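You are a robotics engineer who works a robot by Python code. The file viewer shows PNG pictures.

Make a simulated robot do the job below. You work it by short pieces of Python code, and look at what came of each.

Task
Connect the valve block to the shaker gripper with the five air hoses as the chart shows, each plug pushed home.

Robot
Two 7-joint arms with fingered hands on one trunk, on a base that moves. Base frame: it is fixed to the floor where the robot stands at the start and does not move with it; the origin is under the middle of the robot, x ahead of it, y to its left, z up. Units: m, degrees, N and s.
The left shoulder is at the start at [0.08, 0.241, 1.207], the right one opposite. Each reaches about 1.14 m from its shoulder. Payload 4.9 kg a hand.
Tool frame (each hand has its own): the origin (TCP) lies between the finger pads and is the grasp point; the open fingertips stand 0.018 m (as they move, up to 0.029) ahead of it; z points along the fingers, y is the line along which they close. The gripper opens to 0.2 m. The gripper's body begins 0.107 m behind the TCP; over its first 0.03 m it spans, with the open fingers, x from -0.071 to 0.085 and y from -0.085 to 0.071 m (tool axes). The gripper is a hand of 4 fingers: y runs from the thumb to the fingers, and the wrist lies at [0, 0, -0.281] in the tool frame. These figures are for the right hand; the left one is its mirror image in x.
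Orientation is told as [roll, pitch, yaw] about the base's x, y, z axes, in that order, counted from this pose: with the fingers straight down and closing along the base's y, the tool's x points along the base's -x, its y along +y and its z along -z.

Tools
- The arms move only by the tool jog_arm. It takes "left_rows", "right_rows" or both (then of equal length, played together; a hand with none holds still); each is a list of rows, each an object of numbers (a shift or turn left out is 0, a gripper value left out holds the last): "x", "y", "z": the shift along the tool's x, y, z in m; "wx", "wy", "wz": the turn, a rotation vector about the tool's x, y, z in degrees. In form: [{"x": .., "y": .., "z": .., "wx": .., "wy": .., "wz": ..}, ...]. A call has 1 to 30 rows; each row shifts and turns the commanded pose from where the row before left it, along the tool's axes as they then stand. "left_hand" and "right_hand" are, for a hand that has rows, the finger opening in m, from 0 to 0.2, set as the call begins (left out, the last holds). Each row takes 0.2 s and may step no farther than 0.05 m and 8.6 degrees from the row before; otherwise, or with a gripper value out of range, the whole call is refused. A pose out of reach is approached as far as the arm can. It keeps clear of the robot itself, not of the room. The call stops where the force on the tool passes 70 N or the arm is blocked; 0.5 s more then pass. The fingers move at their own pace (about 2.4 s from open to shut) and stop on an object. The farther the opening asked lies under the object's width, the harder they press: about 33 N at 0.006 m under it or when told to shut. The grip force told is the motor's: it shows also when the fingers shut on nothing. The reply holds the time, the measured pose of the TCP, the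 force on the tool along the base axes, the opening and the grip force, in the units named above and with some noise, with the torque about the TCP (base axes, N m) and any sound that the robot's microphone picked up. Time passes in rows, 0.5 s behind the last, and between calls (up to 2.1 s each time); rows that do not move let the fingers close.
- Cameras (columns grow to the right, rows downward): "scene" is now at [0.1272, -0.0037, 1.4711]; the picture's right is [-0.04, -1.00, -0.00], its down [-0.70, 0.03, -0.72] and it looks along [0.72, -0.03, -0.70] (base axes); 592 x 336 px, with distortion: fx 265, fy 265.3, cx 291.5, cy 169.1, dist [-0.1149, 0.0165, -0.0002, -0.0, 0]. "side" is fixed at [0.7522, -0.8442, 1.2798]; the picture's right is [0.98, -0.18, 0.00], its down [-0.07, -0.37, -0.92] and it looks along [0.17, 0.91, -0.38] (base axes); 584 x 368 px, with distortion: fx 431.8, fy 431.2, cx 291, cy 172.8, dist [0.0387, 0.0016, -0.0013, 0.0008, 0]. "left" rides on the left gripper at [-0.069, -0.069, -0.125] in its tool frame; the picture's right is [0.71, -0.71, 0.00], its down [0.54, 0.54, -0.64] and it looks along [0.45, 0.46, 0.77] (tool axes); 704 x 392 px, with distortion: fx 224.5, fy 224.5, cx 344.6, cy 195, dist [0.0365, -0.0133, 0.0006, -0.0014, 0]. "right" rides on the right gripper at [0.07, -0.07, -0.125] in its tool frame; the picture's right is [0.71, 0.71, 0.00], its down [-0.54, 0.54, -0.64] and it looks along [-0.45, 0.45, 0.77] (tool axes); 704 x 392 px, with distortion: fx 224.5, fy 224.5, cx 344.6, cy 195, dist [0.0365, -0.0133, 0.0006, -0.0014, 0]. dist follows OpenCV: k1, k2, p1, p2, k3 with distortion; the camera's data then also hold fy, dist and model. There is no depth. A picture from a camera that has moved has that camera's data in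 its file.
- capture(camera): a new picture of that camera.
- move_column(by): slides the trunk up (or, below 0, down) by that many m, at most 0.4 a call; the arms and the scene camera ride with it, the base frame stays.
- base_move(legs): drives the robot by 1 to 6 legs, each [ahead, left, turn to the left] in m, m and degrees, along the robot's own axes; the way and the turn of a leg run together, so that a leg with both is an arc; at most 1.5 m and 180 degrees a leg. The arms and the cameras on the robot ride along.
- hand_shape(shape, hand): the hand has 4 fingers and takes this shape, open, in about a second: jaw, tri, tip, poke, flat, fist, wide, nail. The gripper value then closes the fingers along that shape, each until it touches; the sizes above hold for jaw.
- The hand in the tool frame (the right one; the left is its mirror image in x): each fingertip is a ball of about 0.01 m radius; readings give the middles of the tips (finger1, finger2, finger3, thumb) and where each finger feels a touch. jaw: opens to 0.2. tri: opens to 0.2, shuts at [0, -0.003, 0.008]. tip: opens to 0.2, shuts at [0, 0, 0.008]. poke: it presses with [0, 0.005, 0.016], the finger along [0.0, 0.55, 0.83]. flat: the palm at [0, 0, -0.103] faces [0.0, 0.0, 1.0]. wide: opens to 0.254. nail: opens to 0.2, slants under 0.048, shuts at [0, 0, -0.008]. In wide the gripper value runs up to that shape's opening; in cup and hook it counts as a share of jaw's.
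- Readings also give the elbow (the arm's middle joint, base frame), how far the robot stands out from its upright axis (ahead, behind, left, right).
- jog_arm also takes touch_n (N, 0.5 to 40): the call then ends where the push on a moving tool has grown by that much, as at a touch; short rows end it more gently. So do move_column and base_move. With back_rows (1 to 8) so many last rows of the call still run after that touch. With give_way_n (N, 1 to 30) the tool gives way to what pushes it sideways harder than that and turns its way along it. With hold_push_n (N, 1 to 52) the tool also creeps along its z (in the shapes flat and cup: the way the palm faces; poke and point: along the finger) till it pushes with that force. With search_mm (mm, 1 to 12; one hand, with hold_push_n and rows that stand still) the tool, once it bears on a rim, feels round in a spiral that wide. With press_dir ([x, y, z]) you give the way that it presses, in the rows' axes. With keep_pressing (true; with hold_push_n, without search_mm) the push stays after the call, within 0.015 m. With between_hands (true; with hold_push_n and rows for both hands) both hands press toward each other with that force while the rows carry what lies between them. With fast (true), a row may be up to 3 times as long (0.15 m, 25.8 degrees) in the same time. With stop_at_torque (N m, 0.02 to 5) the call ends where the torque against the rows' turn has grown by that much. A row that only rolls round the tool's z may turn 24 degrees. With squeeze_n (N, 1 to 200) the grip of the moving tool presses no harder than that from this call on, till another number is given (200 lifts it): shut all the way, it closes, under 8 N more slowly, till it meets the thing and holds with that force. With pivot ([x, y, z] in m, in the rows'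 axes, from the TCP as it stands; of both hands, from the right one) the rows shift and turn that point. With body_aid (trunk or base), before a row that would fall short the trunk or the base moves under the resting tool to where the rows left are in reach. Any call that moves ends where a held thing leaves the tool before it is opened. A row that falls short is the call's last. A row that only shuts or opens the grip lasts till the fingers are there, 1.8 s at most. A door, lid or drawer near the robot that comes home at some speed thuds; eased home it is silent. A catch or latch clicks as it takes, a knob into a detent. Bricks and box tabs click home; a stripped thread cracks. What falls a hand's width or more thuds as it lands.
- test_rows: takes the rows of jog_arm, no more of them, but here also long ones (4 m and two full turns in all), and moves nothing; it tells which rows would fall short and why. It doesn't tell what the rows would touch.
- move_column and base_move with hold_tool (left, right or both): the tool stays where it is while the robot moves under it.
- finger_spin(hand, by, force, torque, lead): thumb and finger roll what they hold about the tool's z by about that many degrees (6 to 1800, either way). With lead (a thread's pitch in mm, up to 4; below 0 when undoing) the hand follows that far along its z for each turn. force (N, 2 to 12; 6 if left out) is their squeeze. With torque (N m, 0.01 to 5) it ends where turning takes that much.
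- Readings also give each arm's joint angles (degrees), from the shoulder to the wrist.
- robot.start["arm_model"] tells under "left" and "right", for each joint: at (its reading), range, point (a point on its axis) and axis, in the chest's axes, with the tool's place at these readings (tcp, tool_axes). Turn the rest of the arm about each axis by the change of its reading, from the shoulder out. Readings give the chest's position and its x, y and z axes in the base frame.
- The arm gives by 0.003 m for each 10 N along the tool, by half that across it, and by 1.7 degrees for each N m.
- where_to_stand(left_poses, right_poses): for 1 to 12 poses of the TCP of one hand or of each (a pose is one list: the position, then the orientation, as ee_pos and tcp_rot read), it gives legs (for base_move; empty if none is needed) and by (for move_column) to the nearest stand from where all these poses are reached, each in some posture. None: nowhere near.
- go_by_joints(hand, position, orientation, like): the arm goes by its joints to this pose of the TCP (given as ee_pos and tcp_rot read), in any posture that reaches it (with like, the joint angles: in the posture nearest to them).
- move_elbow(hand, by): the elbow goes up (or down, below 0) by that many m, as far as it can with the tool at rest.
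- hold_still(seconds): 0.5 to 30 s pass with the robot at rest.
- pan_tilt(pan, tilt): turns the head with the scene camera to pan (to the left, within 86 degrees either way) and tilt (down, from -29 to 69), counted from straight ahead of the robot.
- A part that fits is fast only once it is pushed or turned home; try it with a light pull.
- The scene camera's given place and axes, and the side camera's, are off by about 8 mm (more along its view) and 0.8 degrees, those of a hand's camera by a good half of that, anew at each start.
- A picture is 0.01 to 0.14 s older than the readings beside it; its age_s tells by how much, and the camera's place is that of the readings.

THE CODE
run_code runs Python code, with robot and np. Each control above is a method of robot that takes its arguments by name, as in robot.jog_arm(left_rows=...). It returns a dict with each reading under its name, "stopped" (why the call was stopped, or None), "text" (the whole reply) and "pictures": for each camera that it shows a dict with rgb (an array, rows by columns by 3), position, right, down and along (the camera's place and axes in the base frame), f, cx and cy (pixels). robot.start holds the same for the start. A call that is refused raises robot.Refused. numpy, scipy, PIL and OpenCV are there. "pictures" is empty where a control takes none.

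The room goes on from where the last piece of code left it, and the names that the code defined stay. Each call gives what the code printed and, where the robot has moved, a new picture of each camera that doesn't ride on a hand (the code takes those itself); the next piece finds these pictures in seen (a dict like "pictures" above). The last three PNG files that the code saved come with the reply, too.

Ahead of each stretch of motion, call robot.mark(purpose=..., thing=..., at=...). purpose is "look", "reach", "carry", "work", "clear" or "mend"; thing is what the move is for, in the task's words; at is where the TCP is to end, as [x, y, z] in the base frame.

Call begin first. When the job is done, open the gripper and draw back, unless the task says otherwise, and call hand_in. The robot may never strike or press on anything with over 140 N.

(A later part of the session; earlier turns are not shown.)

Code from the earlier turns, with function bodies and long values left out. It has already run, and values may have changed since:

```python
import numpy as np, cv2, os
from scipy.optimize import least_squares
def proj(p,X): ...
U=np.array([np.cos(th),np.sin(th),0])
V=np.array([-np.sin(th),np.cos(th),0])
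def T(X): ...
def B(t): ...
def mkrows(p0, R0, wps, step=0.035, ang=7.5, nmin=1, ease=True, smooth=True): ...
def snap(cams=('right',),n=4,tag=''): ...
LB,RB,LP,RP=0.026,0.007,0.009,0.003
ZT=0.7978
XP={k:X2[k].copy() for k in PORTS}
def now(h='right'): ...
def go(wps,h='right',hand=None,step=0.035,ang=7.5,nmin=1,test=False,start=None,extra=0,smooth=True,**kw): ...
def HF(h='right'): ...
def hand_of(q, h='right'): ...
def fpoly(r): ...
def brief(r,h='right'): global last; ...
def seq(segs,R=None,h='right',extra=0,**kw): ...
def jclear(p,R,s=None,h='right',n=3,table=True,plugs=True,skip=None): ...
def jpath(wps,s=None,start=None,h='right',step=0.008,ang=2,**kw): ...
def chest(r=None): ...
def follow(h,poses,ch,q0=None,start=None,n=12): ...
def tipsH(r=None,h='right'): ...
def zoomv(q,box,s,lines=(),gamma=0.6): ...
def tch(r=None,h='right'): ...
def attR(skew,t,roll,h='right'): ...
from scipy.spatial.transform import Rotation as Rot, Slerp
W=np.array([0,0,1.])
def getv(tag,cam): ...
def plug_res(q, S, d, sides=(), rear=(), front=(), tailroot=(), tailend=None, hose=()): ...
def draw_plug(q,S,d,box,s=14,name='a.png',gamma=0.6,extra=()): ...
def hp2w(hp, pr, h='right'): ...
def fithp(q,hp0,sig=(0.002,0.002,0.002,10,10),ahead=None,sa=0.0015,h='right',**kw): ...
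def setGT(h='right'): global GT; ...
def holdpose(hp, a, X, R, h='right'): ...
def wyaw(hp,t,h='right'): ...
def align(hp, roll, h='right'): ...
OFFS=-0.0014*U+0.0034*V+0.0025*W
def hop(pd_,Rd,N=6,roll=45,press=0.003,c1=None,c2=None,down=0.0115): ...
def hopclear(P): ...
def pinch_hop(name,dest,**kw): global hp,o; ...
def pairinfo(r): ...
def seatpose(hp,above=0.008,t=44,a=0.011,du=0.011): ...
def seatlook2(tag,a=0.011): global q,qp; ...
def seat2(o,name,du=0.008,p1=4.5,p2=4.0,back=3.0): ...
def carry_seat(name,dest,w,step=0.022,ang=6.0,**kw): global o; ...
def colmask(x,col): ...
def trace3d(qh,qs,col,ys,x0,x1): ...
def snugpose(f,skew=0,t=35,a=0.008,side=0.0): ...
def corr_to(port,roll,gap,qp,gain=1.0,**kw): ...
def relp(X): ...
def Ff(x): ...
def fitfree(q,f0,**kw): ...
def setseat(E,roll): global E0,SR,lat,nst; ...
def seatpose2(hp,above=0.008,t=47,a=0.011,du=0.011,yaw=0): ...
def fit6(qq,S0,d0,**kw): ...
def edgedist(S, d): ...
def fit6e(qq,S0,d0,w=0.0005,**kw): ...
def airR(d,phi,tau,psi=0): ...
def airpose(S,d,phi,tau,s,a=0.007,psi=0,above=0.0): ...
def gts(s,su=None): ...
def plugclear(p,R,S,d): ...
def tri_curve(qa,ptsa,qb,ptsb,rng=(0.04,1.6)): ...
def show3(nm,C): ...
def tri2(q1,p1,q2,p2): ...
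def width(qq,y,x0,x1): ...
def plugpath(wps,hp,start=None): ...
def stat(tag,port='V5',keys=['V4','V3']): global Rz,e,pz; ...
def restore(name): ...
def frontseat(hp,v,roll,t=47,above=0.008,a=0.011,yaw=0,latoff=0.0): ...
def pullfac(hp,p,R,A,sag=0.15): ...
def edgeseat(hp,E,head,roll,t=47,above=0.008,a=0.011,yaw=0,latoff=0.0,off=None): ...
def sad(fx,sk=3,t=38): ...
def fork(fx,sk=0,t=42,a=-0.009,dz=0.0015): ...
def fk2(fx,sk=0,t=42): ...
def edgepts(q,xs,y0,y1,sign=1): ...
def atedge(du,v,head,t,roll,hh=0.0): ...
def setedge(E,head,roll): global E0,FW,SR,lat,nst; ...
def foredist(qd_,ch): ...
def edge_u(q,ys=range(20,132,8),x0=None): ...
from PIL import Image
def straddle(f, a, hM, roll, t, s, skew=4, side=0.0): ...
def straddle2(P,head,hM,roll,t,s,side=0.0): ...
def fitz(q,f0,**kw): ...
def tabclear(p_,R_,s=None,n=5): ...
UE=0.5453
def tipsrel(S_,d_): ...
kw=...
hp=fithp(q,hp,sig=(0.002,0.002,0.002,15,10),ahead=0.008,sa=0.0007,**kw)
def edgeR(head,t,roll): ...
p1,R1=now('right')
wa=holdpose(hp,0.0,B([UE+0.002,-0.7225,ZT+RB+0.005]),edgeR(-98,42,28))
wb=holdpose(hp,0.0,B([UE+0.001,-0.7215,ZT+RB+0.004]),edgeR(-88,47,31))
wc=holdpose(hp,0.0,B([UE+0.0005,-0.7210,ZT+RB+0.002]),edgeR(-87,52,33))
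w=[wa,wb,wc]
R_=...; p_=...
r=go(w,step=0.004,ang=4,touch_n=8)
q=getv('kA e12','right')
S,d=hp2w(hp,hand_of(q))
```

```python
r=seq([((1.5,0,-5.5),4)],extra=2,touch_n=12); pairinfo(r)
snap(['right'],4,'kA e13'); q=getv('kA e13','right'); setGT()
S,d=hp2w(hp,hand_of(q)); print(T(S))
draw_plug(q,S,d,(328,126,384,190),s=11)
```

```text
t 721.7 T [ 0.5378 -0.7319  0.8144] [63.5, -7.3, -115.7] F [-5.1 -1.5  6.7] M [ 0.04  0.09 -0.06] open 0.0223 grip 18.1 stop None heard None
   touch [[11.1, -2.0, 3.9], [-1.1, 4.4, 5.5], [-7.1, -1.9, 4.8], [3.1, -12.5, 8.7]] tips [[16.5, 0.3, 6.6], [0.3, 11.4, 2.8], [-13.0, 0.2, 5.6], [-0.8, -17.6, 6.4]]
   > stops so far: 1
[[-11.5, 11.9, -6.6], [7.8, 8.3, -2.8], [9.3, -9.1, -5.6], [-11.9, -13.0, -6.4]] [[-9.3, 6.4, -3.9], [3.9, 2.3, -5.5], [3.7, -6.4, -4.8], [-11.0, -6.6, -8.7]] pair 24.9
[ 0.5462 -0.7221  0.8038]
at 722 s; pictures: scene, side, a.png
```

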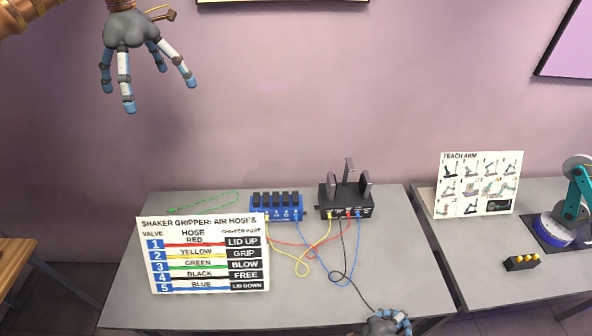

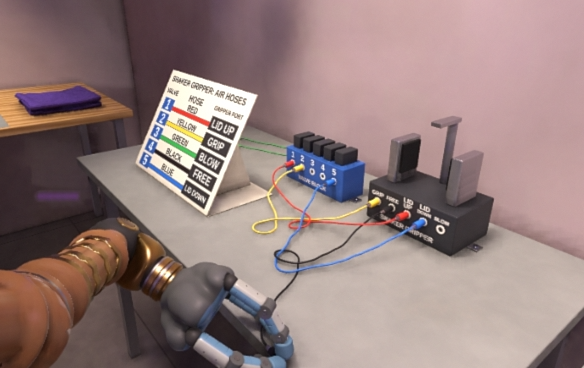

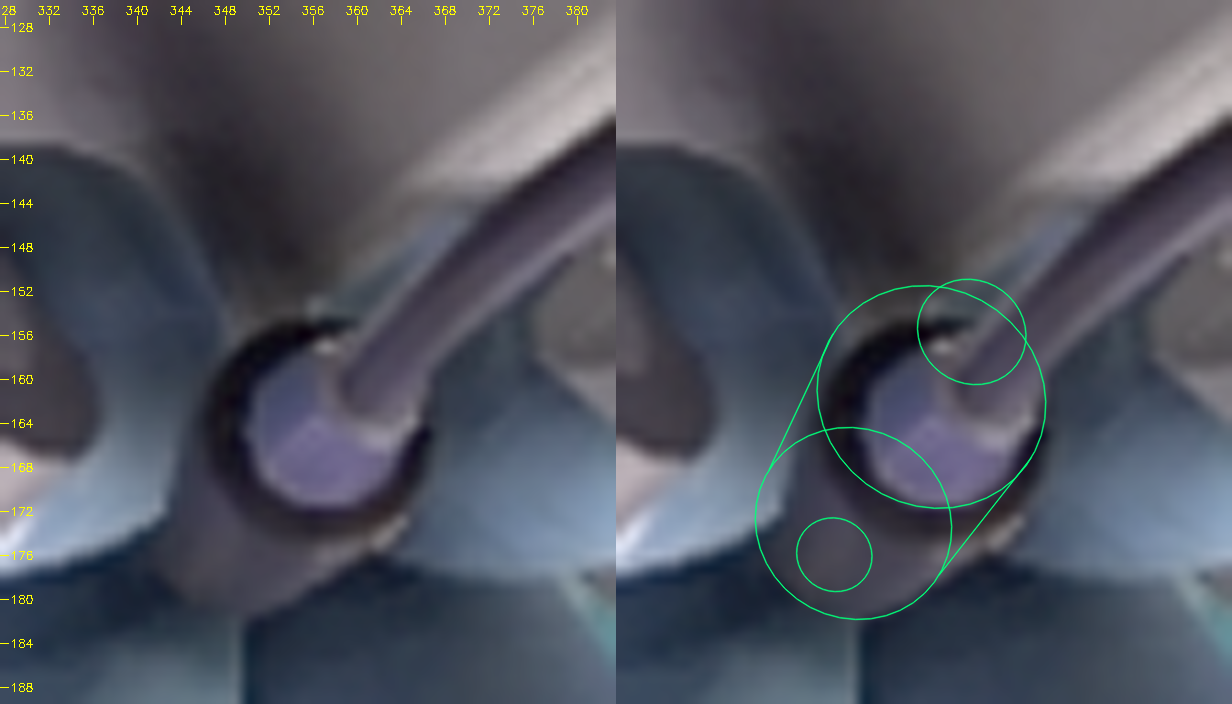

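```python
kw=dict(rear=[(346.2,164),(348,169.5),(352,173.3),(357,174.6),(363.5,172.3),(366.8,166),(348.7,158),(353,155.2),(357,154.4)],sides=[(358,177.7)],tailroot=[(349.9,164.5),(352,169.5),(356.5,171.7),(361,170.7),(363.5,168)],front=[(341.7,175),(343.5,179),(348,181.4),(352,180.6)],tailend=(361.3,161))
hp=fithp(q,hp,sig=(0.002,0.002,0.002,15,10),ahead=0.008,sa=0.0007,**kw)
S,d=hp2w(hp,hand_of(q)); print(T(S)); tipsrel(S,d)
draw_plug(q,S,d,(328,126,384,190),s=11); print(tabclear(*now('right'),None))
```

```text
hp [-15.9   3.    0.2 -13.6 -43.4] sd [0.4 0.1 0.6 0.8 0.4] | pinch ahead of shoulder 8.2, axis below tip line -1.9 | world yaw -92.0 pitch 6.3 rms 0.28
[ 0.5454 -0.7218  0.8057]
  tip along 6.3 left 9.2 up 5.0 | touch along 6.9 radial 5.0 at [ 0.548  -0.7283  0.8105]
  tip along 17.9 left -1.3 up 18.5 | touch along 18.0 radial 10.0 at [ 0.5412 -0.7385  0.817 ]
  tip along 23.9 left -14.3 up 9.0 | touch along 18.9 radial 11.9 at [ 0.5339 -0.7396  0.8124]
  tip along 10.1 left -10.8 up -8.7 | touch along 11.2 radial 8.4 at [ 0.5402 -0.7335  0.8   ]
[('LR2', 0.8), ('LL2', 2.6), ('LL1', 6.8), ('UR2', 12.3), ('LR1', 13.4)]
at 722 s; pictures: a.png
```

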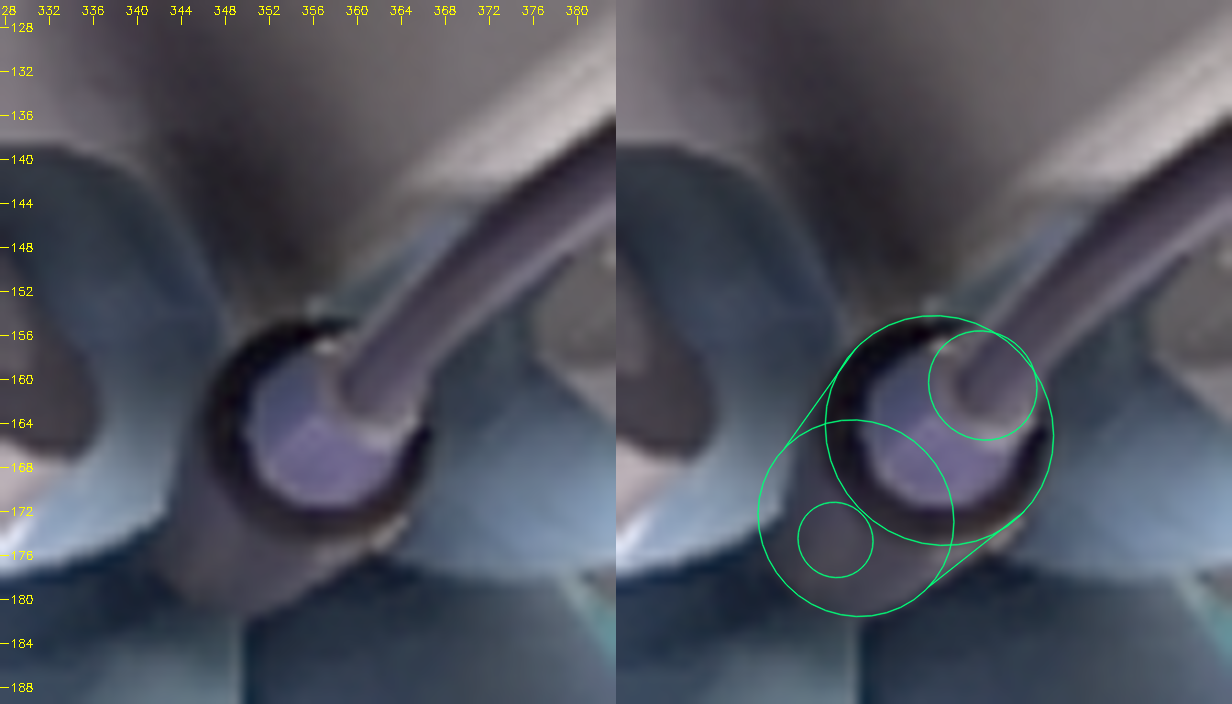

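```python
def car(u,v,z,head,t,roll): return holdpose(hp,0.0,B([u,v,z]),edgeR(head,t,roll))
wA=[car(0.545,-0.720,0.822,-87,48,31),car(0.556,-0.700,0.845,-78,43,24),car(0.575,-0.655,0.850,-60,42,16),car(0.592,-0.590,0.850,-36,42,12),car(0.625,-0.515,0.850,-15,42,12)]
wB=[car(0.700,-0.440,0.858,-2,43,16),car(0.810,-0.385,0.864,0,45,22)]
for o_ in follow('right',wA+wB,chest(last)): print(o_)
p1,R1=now('right'); p_,R_=p1.copy(),R1.copy(); mn=[]
for w_ in mkrows(p1,R1,wA+wB,0.008,4):
    p_=p_+R_@np.array([w_['x'],w_['y'],w_['z']]); R_=R_@Rot.from_rotvec([w_['wx'],w_['wy'],w_['wz']],degrees=True).as_matrix(); mn.append(tabclear(p_,R_,None,1)[0])
print(mn)
go(wA,step=0.014,ang=5,test=True)
```

```text
(np.float64(0.0), 13, [-75, -41, 18, 113, -41, -101, 108], [(174, 'table', 'fore'), (344, 'chart', 'fore')], array([ 0.19, -0.85,  1.13]))
(np.float64(0.1), 15, [-79, -46, 21, 122, -33, -96, 97], [(218, 'table', 'fore'), (375, 'chart', 'fore')], array([ 0.2 , -0.89,  1.16]))
(np.float64(0.1), 17, [-87, -49, 24, 125, -27, -90, 83], [(235, 'table', 'fore'), (380, 'chart', 'fore')], array([ 0.24, -0.91,  1.17]))
(np.float64(0.1), 10, [-97, -53, 24, 126, -26, -80, 72], [(242, 'table', 'fore'), (384, 'chart', 'fore')], array([ 0.3 , -0.93,  1.2 ]))
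(np.float64(0.1), 6, [-101, -53, 29, 124, -23, -66, 58], [(229, 'table', 'fore'), (358, 'chart', 'fore')], array([ 0.33, -0.92,  1.2 ]))
(np.float64(0.0), 3, [-104, -47, 42, 117, -13, -50, 40], [(211, 'table', 'fore'), (290, 'chart', 'fore')], array([ 0.35, -0.89,  1.16]))
(np.float64(0.0), 2, [-105, -30, 61, 104, 2, -40, 13], [(199, 'table', 'fore'), (201, 'chart', 'fore')], array([ 0.33, -0.79,  1.1 ]))
[('LR2', 1.5), ('LR2', 6.0), ('LR2', 11.5), ('LR2', 17.0), ('LR2', 22.2), ('LR2', 26.2), ('LR2', 28.4), ('LR2', 29.6), ('LR2', 30.7), ('LR2', 31.7), ('LR1', 32.5), ('LR1', 33.3), ('LR1', 34.2), ('LR1', 34.5), ('LR1', 34.7), ('LR1', 34.9), ('LR1', 35.2), ('LR1', 35.4), ('LR1', 35.6), ('LR1', 35.8), ('LR1', 36.0), ('LR1', 36.3), ('LR1', 36.3), ('LR1', 36.3), ('LR1', 36.3), ('LR1', 36.3), ('LR1', 36.3), ('LR1', 36.3), ('LR1', 36.3), ('LR1', 36.3), ('LR1', 36.3), ('LR1', 36.3), ('LR1', 36.3), ('LR1', 36.3), ('LR1', 36.3), ('LR1', 36.5), ('LR1', 36.9), ('LR1', 37.3), ('LR1', 37.8), ('LR1', 38.4), ('LR1', 39.0), ('LR1', 39.6), ('LR1', 40.3), ('LR1', 40.8), ('LR1', 41.4), ('LR1', 41.8), ('LR1', 42.2), ('LR1', 42.4), ('LR2', 42.7), ('LR1', 42.9), ('LR1', 43.1), ('LR1', 43.3), ('LR1', 43.5), ('LR1', 43.7), ('LR1', 43.9), ('LR1', 44.1), ('LR1', 44.3), ('LR1', 44.4), ('LR1', 44.6), ('LR1', 44.7), ('LR1', 44.8), ('LR1', 44.9), ('LR1', 44.9)]
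21 every row is in reach
right fingertips at the last pose, as now bent (base frame): [[0.8, -0.143, 0.848], [0.813, -0.145, 0.862], [0.821, -0.159, 0.858], [0.808, -0.165, 0.842]]
at 722 s; pictures: scene, side
```

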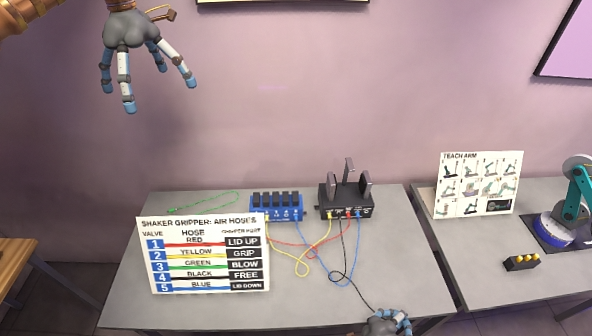

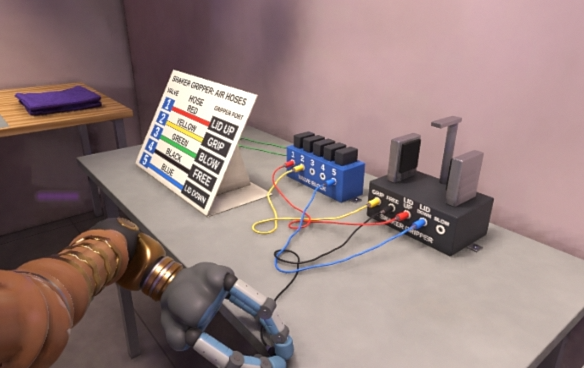

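```python
robot.mark(purpose='carry',thing='second black hose plug to valve 4',at=holdpose(hp,LB+LP,XP['V4']+OFFS-0.010*U,align(hp,24))[0].tolist())
r=go(wA,step=0.014,ang=5); pairinfo(r)
o=snap(['right','scene','side'],3,'kA c1'); q=getv('kA c1','right'); setGT()
draw_plug(q,*hp2w(hp,hand_of(q)),(328,126,384,190),s=11)
Image.fromarray(np.hstack([zoomv(o['scene'],(240,180,420,336),4,gamma=0.8),zoomv(o['side'],(230,170,438,326),4,gamma=0.8)])).save('b.png')
Image.fromarray(cv2.resize(q['rgb'],None,fx=2,fy=2,interpolation=cv2.INTER_CUBIC)).save('c.png')
```

```text
t 726.4 stop None | T [ 0.6376 -0.5198  0.8567] rpy [41.9, -19.5, -33.8] F [-0.8  0.3  0.5] M [-0.01 -0.03  0.01] open 0.022 grip 17.8 q [-88.7, -47.9, 27.5, 123.8, -24.0, -60.7, 46.4] elb [ 0.26 -0.91  1.16] {'right_touch': [[0.012, -0.0043, 0.004], [0.0, 0.0025, 0.0076], [-0.0055, -0.0014, 0.0068], [0.0025, -0.0125, 0.0055]], "right joints allow a turn about the tool's z of": [200.0, -230.0], 'stops so far': 1}
 settled [ 0.6365 -0.5205  0.8585] err [ 0.5  0.7 -1.6] [ 0.27 -0.02  0.24]
[[-11.8, 12.1, -5.6], [7.5, 6.1, -3.2], [7.6, -8.9, -4.9], [-12.8, -13.4, -6.1]] [[-11.5, 5.4, -4.0], [1.8, 1.8, -7.6], [2.9, -4.9, -6.8], [-10.6, -7.1, -5.5]] pair 25.5
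at 726 s; pictures: scene, side, a.png, b.png, c.png
```

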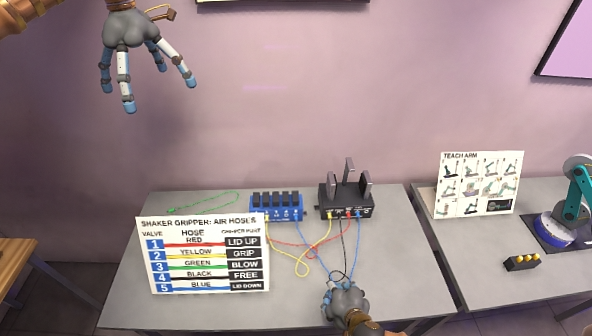

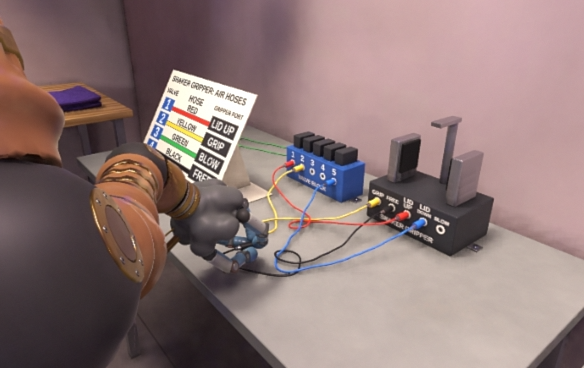

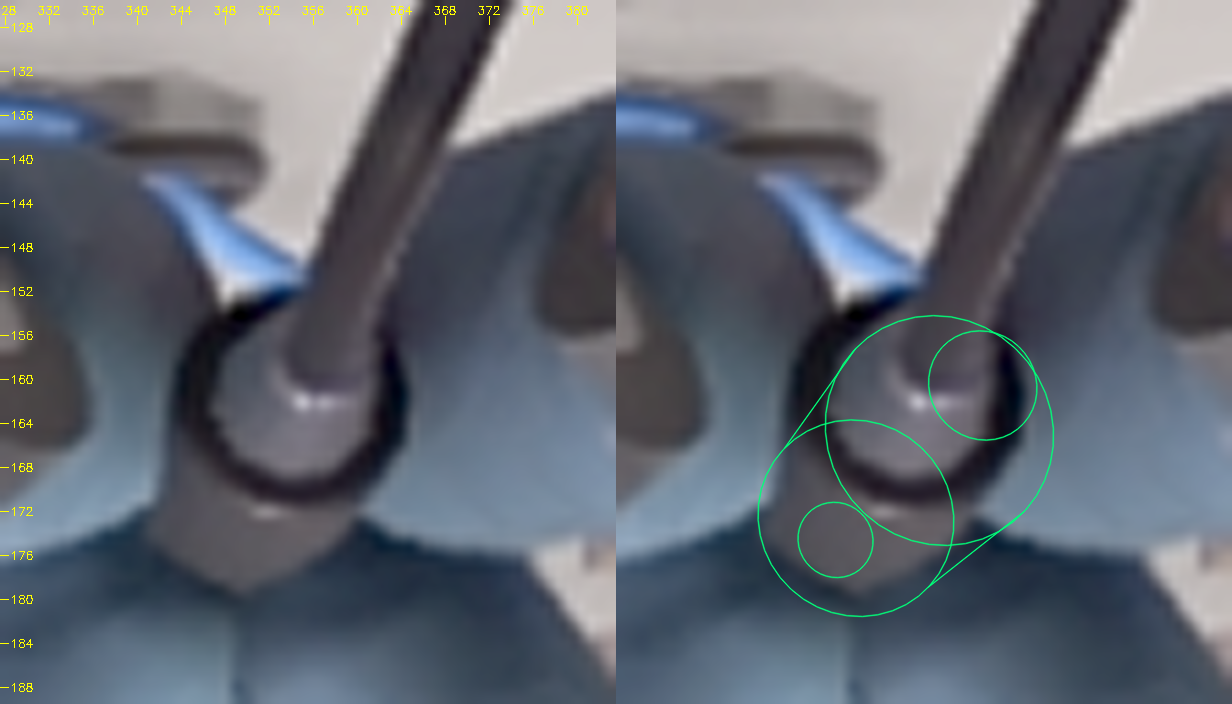

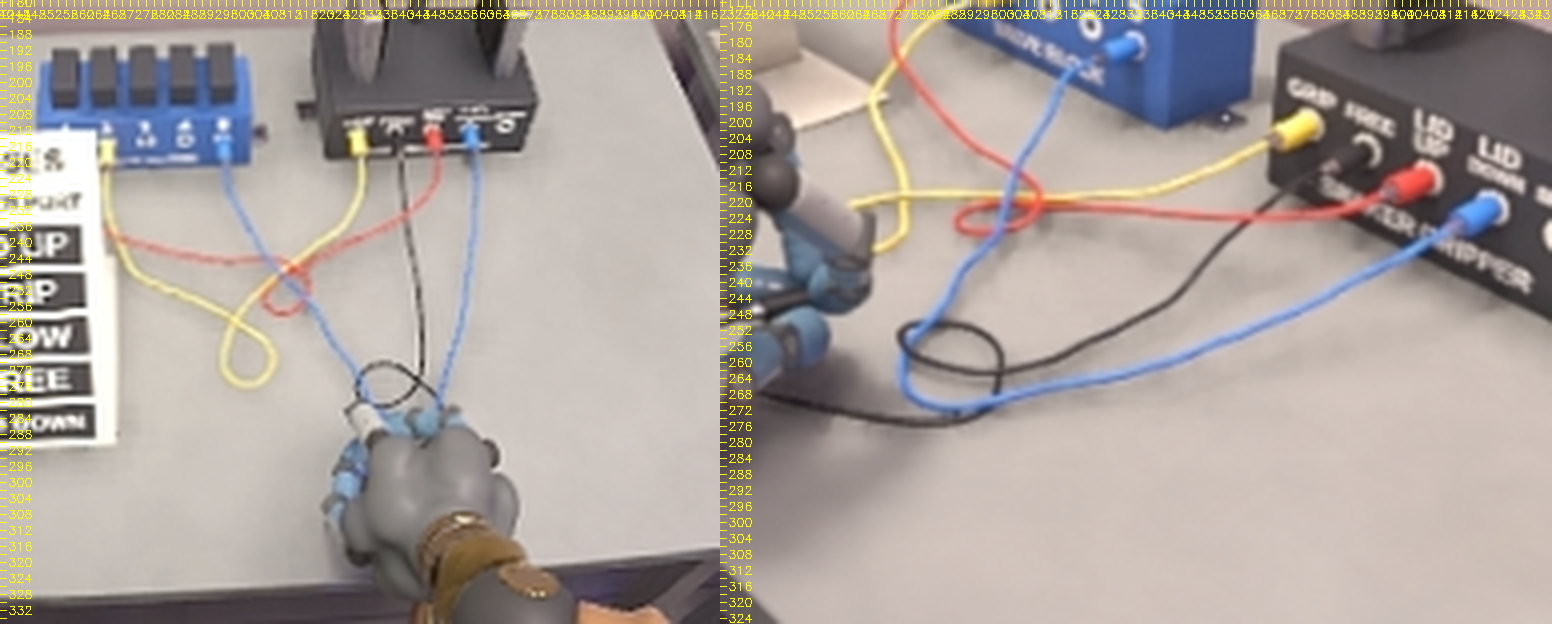

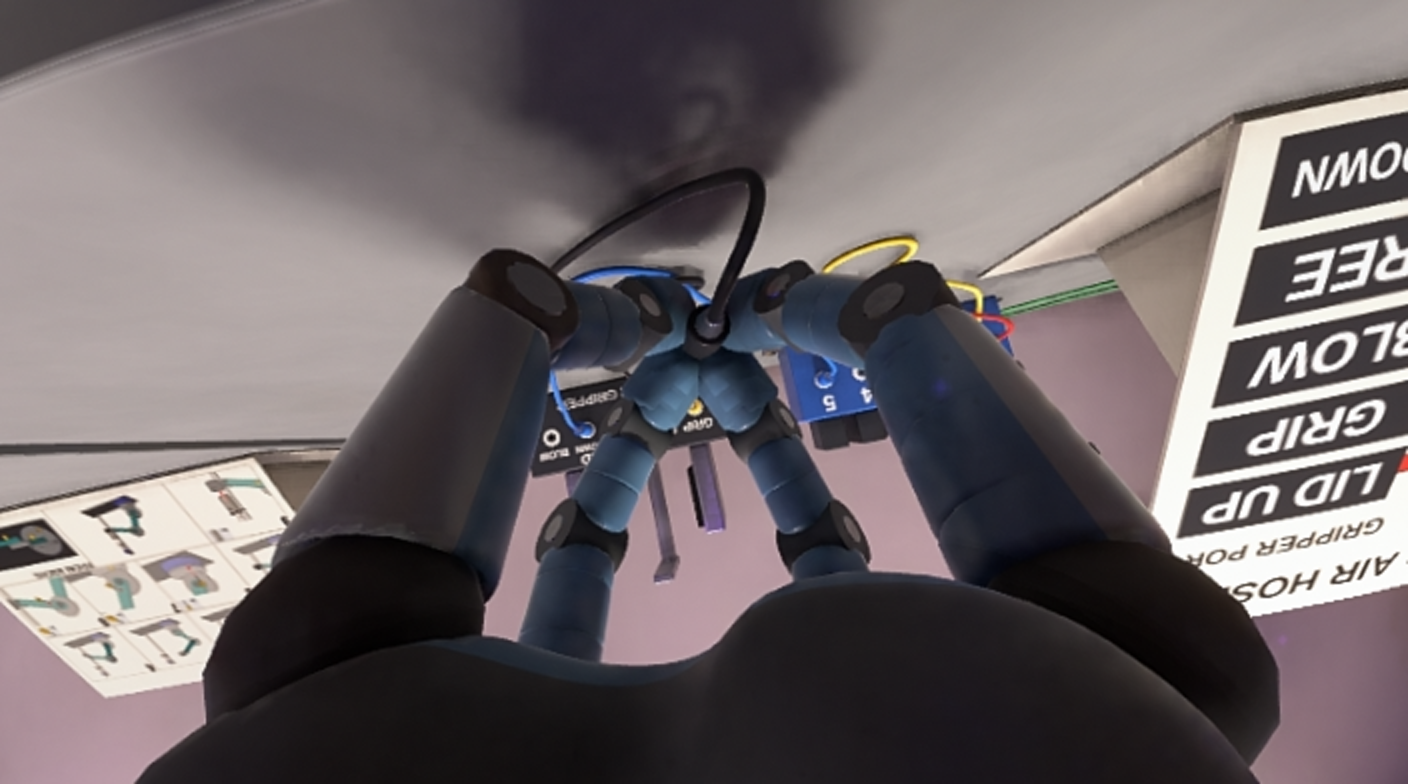

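```python
kw=dict(rear=[(343.5,161),(345.3,167),(349,170.3),(354,171.5),(361,169.2),(364.7,162),(346,155),(350,152.3),(363,156)],tailroot=[(347,161.5),(349,166.6),(354,169),(359,167.5),(361.5,163)],front=[(341.3,174),(344,177),(349,179.3),(354,177.8),(359.5,173.5)],tailend=(356.6,158))
hp=fithp(q,hp,sig=(0.002,0.002,0.002,15,10),ahead=0.008,sa=0.001,**kw)
wB=[car(0.660,-0.450,0.850,-5,43,14),car(0.720,-0.400,0.854,0,43,18),car(0.790,-0.378,0.862,0,44,22)]
print(jpath(wB))
r=go(wB,step=0.014,ang=5); pairinfo(r)
o=snap(['right','scene','side'],3,'kA c2'); q=getv('kA c2','right'); setGT()
draw_plug(q,*hp2w(hp,hand_of(q)),(328,126,384,190),s=11)
Image.fromarray(np.hstack([zoomv(o['scene'],(240,180,420,336),4,gamma=0.8),zoomv(o['side'],(230,140,438,296),4,gamma=0.8)])).save('b.png')
Image.fromarray(cv2.resize(q['rgb'],None,fx=2,fy=2,interpolation=cv2.INTER_CUBIC)).save('c.png')
```

```text
hp [-18.2   1.2   0.4  -6.5 -43.6] sd [0.5 0.1 0.7 0.6 0.5] | pinch ahead of shoulder 8.7, axis below tip line -0.4 | world yaw -9.4 pitch -0.7 rms 0.42
[(32.1, 'table', 'LR1', 0.03), (41.0, 'chart', 'LL0', 0.97), (80.6, 'foot', 'LL1', 0.97), (104.3, 'plugV5', 'UR2', 1.0), (126.5, 'gusset-0.2', 'LL0', 1.0)]
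t 730.5 stop None | T [ 0.804  -0.3828  0.871 ] rpy [48.3, -12.2, -26.4] F [ 0.  -0.4  0.4] M [ 0.01  0.04 -0.02] open 0.0198 grip 12.8 q [-88.8, -19.7, 52.7, 106.8, 0.2, -46.5, 4.1] elb [ 0.28 -0.73  1.06] {'right_touch': [[0.0074, -0.0028, 0.0031], [0.0025, 0.0109, 0.0058], [-0.0036, -0.0007, 0.0042], None], "right joints allow a turn about the tool's z of": [190.0, -190.0], 'stops so far': 1}
 settled [ 0.8022 -0.3823  0.8715] err [-1.2  0.4 -1.9] [-0.42  0.05 -0.03]
[[-11.9, 5.1, -2.6], [9.2, 12.6, -5.8], [7.6, -8.5, -3.1], [-7.8, -8.4, -3.2]] [[-7.2, 3.3, -3.1], [5.9, 9.5, -5.8], [2.1, -3.0, -4.2], None] pair 14.1
at 730 s; pictures: scene, side, a.png, b.png, c.png
```

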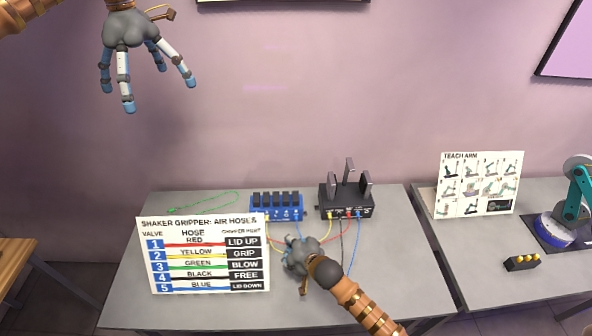

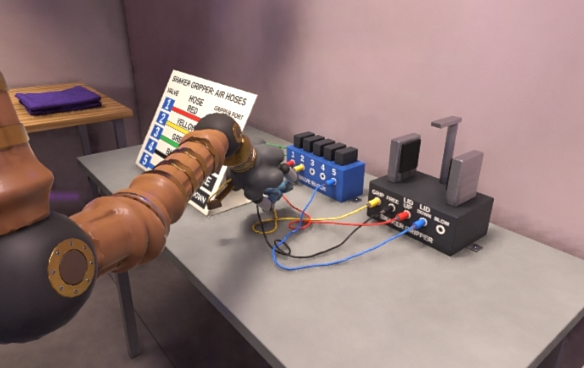

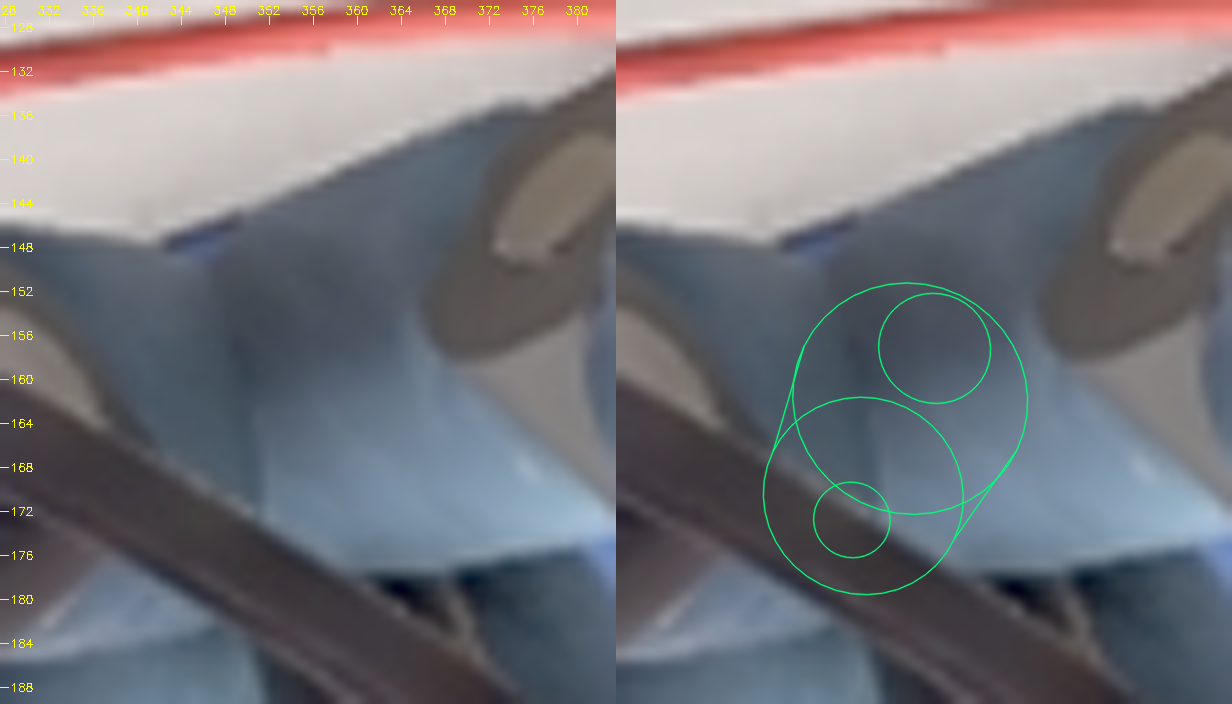

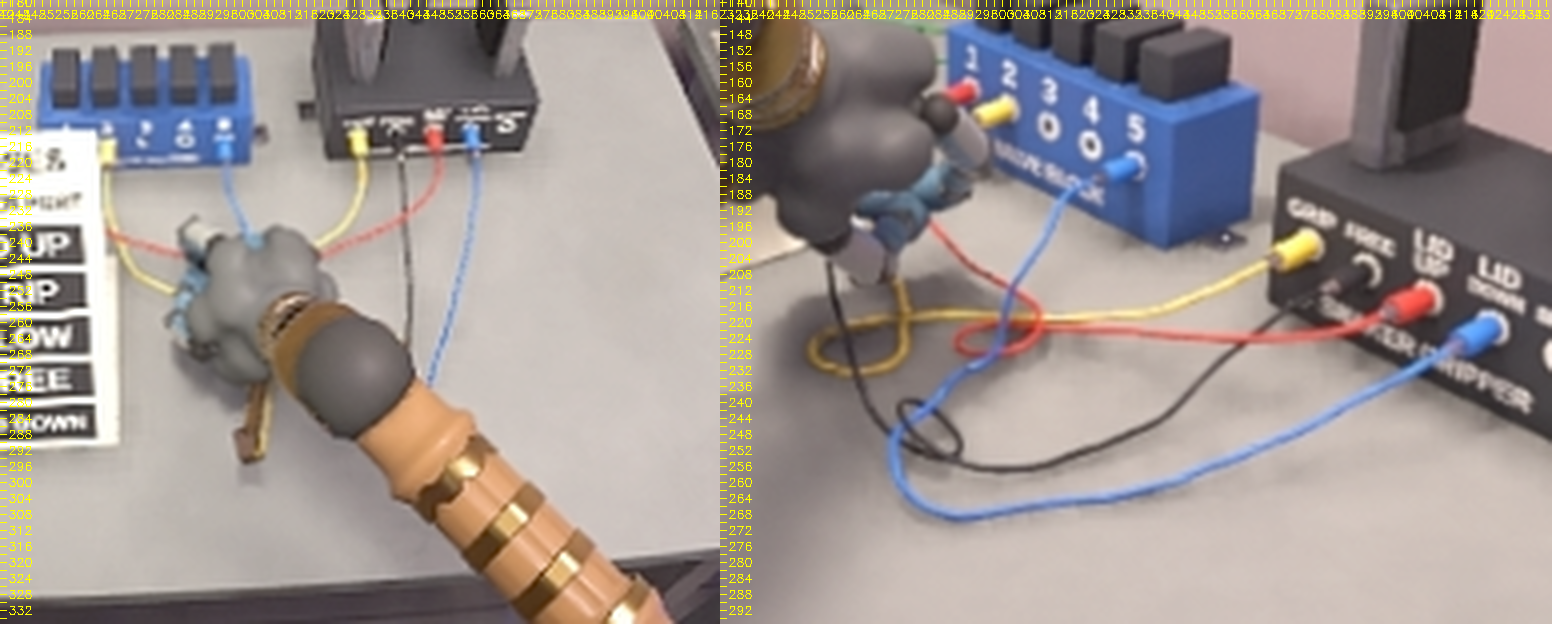

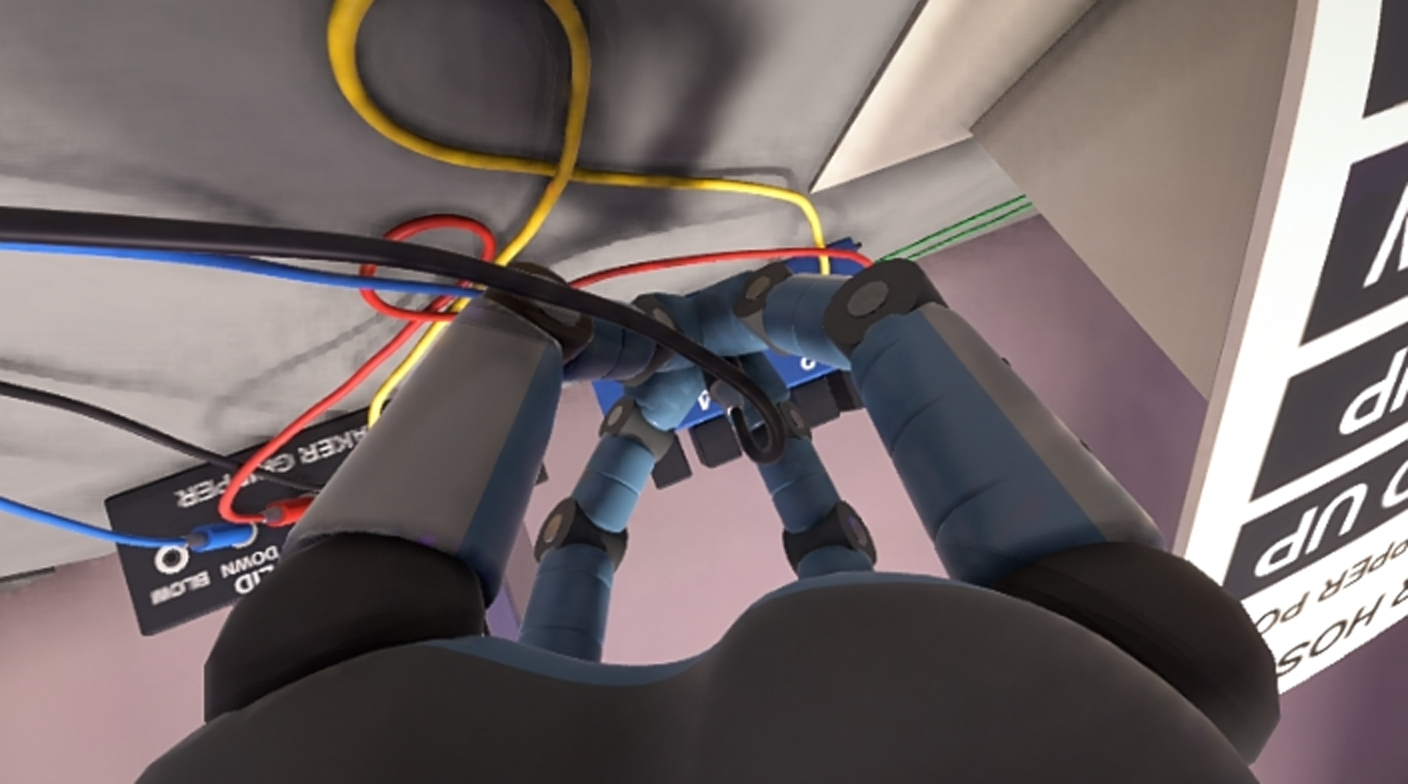

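```python
o=snap(['right','side','scene'],8,'kA c2b'); q=getv('kA c2b','right'); qs=getv('kA c2b','side')
Image.fromarray(zoomv(q,(330,150,410,240),11,gamma=0.5)).save('a.png')
Image.fromarray(zoomv(qs,(240,160,330,280),8,gamma=0.6)).save('b.png')
```

```text
at 730 s; pictures: a.png, b.png
```

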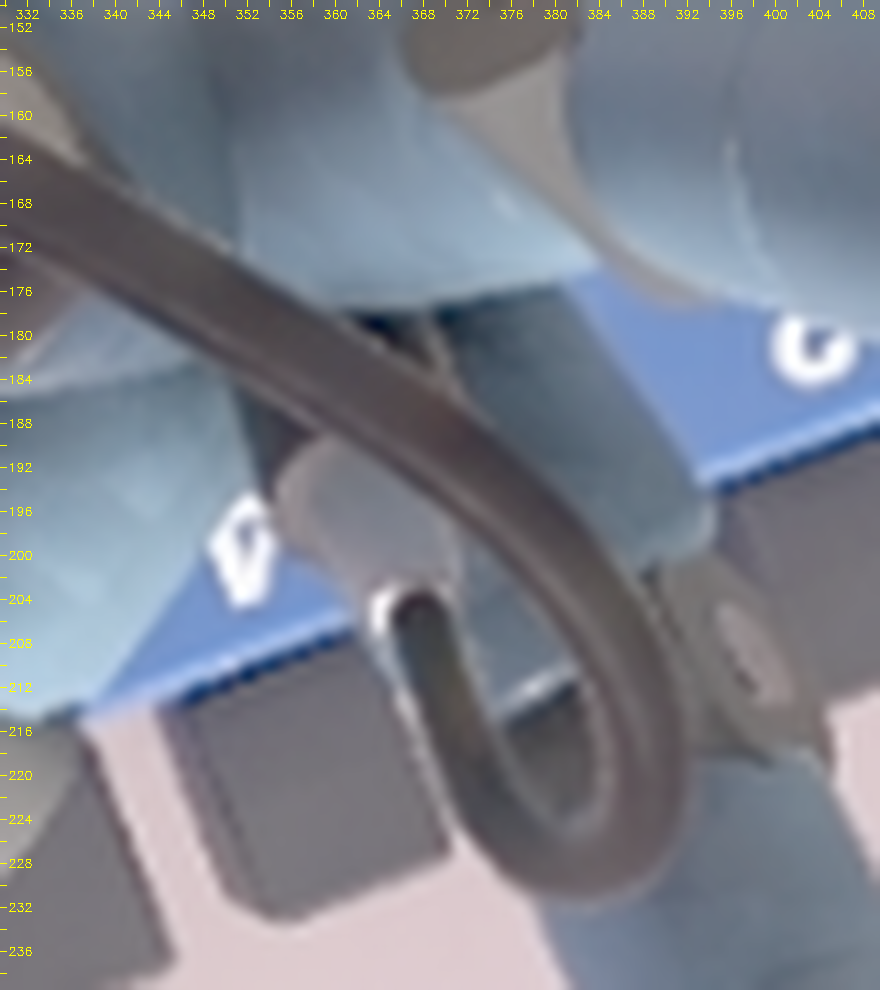

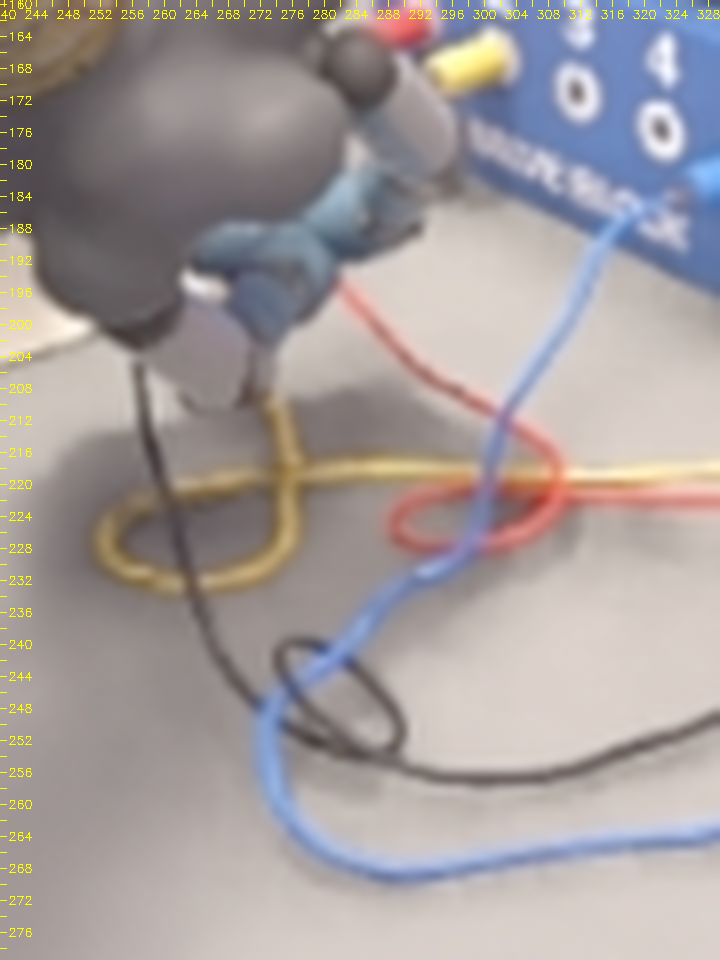

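```python
def fitax(q,x0,touch=None,**kw):
    pr=hand_of(q,'right'); p,R=pr; Hm=R@HF('right')
    def mk(x):
        dh=np.array([x[3],x[4],-1.0]); dh/=np.linalg.norm(dh); return x[:3]/1000,dh
    def F(x):
        Sh,dh=mk(x); res=list(plug_res(q,p+Hm@Sh,Hm@dh,**kw)/0.5)
        for t_ in touch or []:
            w_=np.array(t_)/1000-Sh; res.append((np.linalg.norm(w_-(w_@dh)*dh)-0.0072)/0.0013)
        return np.array(res)
    o_=least_squares(F,x0); Sh,dh=mk(o_.x); sd=np.sqrt(np.diag(np.linalg.inv(o_.jac.T@o_.jac)))
    hp=np.r_[Sh,np.degrees(np.arctan2(dh[1],dh[0])),np.degrees(np.arcsin(dh[2]))]
    print('S',np.round(Sh*1000,1),'d',np.round(dh,3),'sd',np.round(sd,2),'res',np.round(o_.fun,1))
    print('tips along',[round(float((t_/1000-Sh)@dh*1000),1) for t_ in tipsH()])
    return hp
kw=dict(tailroot=[(354.6,194.5),(356,191),(359.5,188.9),(355.6,198)],sides=[(352.2,188),(353.3,192),(368.8,179),(371.3,185)],tailend=(367.3,205.3))
hpa=fitax(q,[3,5,8,-0.17,-0.2],touch=[t_ for t_ in tch() if t_ is not None],**kw)
draw_plug(q,*hp2w(hpa,hand_of(q)),(336,150,392,220),s=11,gamma=0.5)
print(fpoly(0.020))
```

```text
S [ 0.2  7.2 10.7] d [-0.047 -0.13  -0.99 ] sd [1.49 0.17 2.31 0.09 0.03] res [-2.6 -2.9 -0.6  0.3  2.6  2.2  1.   3.2 -2.5 -1.1 -0.1  0.5  1. ]
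tips along [14.0, 15.2, 15.4, 16.2]
[[ 0.055  -0.112 ]
 [ 0.0625 -0.043 ]
 [ 0.0362 -0.007 ]
 [ 0.02    0.0075]]
at 730 s; pictures: a.png
```

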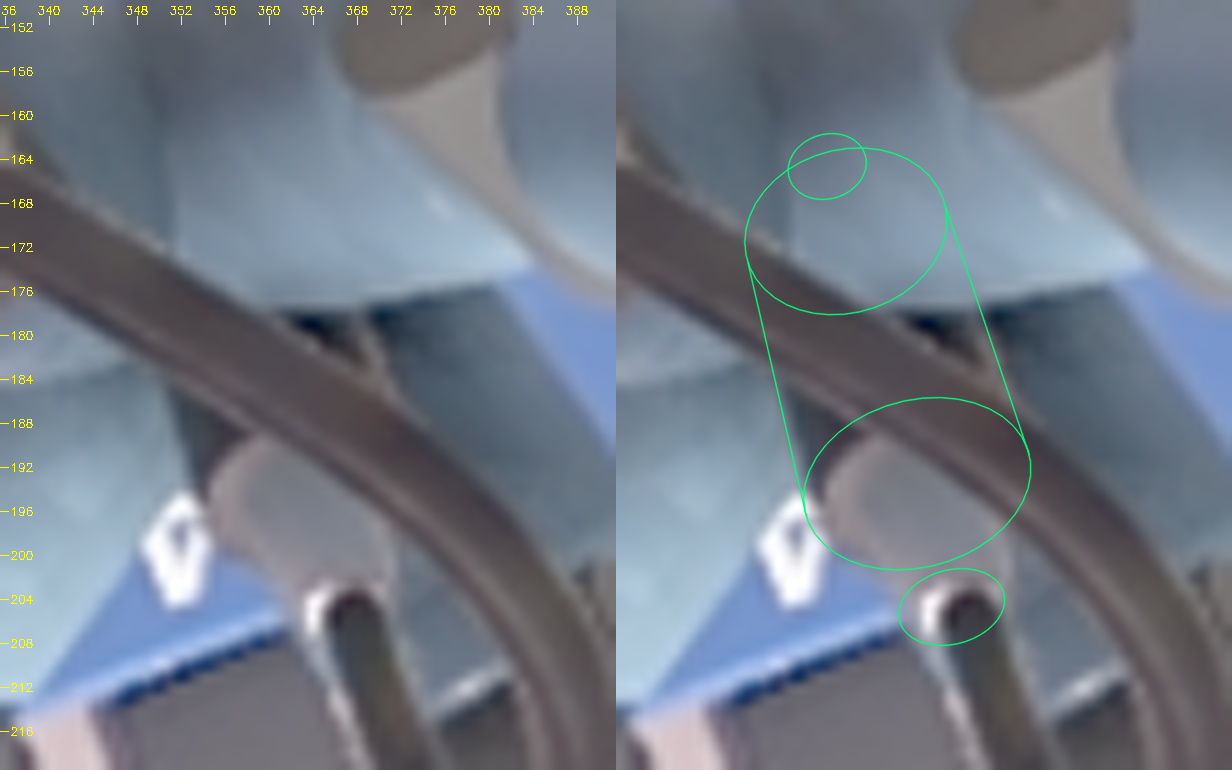

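```python
kw=dict(rear=[(354.4,194.5),(355.8,191),(359.5,188.8),(355.6,198),(359,200.5)],tailroot=[(357.2,195),(359,191.5)],sides=[(352.4,188),(353.5,192),(369.3,179),(371.5,185)],tailend=(367.3,205.3))
hpa=fitax(q,[3,5,8,-0.17,-0.2],touch=[t_ for t_ in tch() if t_ is not None],**kw)
draw_plug(q,*hp2w(hpa,hand_of(q)),(336,150,392,220),s=11,gamma=0.5)
def axR(hp_,roll,pitchmis=0,yawmis=0):
    # hand attitude with the plug along U (nose lowered by pitchmis), hand rolled about it; roll 0 = camera below
    S_,dh=hp2w(hp_,(np.zeros(3),HF('right').T)); f_=np.array([1.,0,0]); f_=f_-(f_@dh)*dh; f_/=np.linalg.norm(f_)
    A=np.array([dh,f_,np.cross(dh,f_)]).T; n_=-V*np.sin(np.radians(roll))+W*np.cos(np.radians(roll)); Bm=np.array([U,n_,np.cross(U,n_)]).T
    return Rot.from_rotvec(W*np.radians(yawmis)).as_matrix()@Rot.from_rotvec(V*np.radians(pitchmis)).as_matrix()@Bm@A.T@HF('right').T
for ro in range(-180,181,30):
    out=[]
    for pm in (0,10,20):
        R_=axR(hpa,ro,pm); pv,_=holdpose(hpa,LB+LP,XP['V4']+OFFS+0.003*U,R_); out.append(jclear(pv,R_,None,n=2))
    print(ro,out)
```

```text
S [2.  8.2 9. ] d [-0.11  -0.164 -0.98 ] sd [0.87 0.14 1.16 0.04 0.02] res [-1.1 -1.1 -0.8 -0.7 -0.3  0.1 -1.2 -0.6  0.5  0.2  0.3  0.9  0.7  0.8 -0.5  1.4]
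tips along [13.4, 13.0, 14.0, 15.8]
-180 [[(-21.0, 'chart', 'wrist'), (-6.2, 'table', 'palm')], [(-18.6, 'chart', 'wrist'), (5.6, 'valve', 'LR2')], [(-16.6, 'chart', 'wrist'), (3.4, 'valve', 'LR2')]]
-150 [[(-7.6, 'table', 'UL0'), (-0.3, 'chart', 'wrist')], [(1.1, 'chart', 'wrist'), (4.6, 'valve', 'LR2')], [(1.1, 'chart', 'wrist'), (1.3, 'valve', 'LR2')]]
-120 [[(-5.0, 'table', 'UL0'), (-1.7, 'plugV5', 'LL1')], [(1.8, 'plugV5', 'LL1'), (4.2, 'valve', 'LR2')], [(0.5, 'valve', 'LR2'), (6.9, 'plugV5', 'LL1')]]
-90 [[(4.2, 'plugV5', 'LL1'), (6.8, 'table', 'palm')], [(1.1, 'plugV5', 'LL1'), (4.6, 'valve', 'LR2')], [(0.8, 'plugV5', 'LL1'), (1.3, 'valve', 'LR2')]]
-60 [[(-8.2, 'table', 'LL0'), (0.3, 'plugV5', 'LR1')], [(4.4, 'plugV5', 'LR1'), (4.8, 'table', 'LL0')], [(2.3, 'valve', 'UR2'), (8.3, 'plugV5', 'LR1')]]
-30 [[(-24.1, 'table', 'strut'), (-8.3, 'plugV5', 'LR1')], [(-33.7, 'table', 'cam'), (-10.3, 'plugV5', 'LR1')], [(-7.9, 'plugV5', 'LR1'), (-5.5, 'table', 'cam')]]
0 [[(-36.9, 'table', 'wristball'), (7.1, 'plugV5', 'UR2')], [(-26.3, 'table', 'strut'), (5.4, 'plugV5', 'LR2')], [(-34.0, 'table', 'cam'), (2.2, 'plugV5', 'LR1')]]
30 [[(-59.2, 'table', 'wristball'), (-10.3, 'plugV5', 'UR1')], [(-22.6, 'table', 'strut'), (-4.7, 'plugV5', 'UR1')], [(-32.3, 'table', 'cam'), (-1.4, 'plugV5', 'UR1')]]
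60 [[(-67.1, 'table', 'wristball'), (0.6, 'foot', 'palm')], [(-29.0, 'table', 'cam'), (-12.4, 'foot', 'strut')], [(-8.2, 'table', 'LR0'), (-5.1, 'plugV5', 'UR1')]]
90 [[(-58.6, 'table', 'wristball'), (-20.6, 'chart', 'wristball')], [(-20.8, 'table', 'palm'), (-11.8, 'chart', 'wristball')], [(-0.3, 'chart', 'wrist'), (4.0, 'table', 'palm')]]
120 [[(-40.8, 'chart', 'wristball'), (-35.8, 'table', 'wristball')], [(-21.7, 'chart', 'wrist'), (-16.7, 'table', 'UR0')], [(-19.0, 'chart', 'wrist'), (-2.6, 'table', 'UR0')]]
150 [[(-31.9, 'chart', 'wristball'), (-22.2, 'table', 'UR0')], [(-26.0, 'chart', 'wrist'), (-10.0, 'table', 'UR0')], [(-24.5, 'chart', 'wrist'), (3.7, 'table', 'UR0')]]
180 [[(-21.0, 'chart', 'wrist'), (-6.2, 'table', 'palm')], [(-18.6, 'chart', 'wrist'), (5.6, 'valve', 'LR2')], [(-16.6, 'chart', 'wrist'), (3.4, 'valve', 'LR2')]]
at 730 s; pictures: a.png
```

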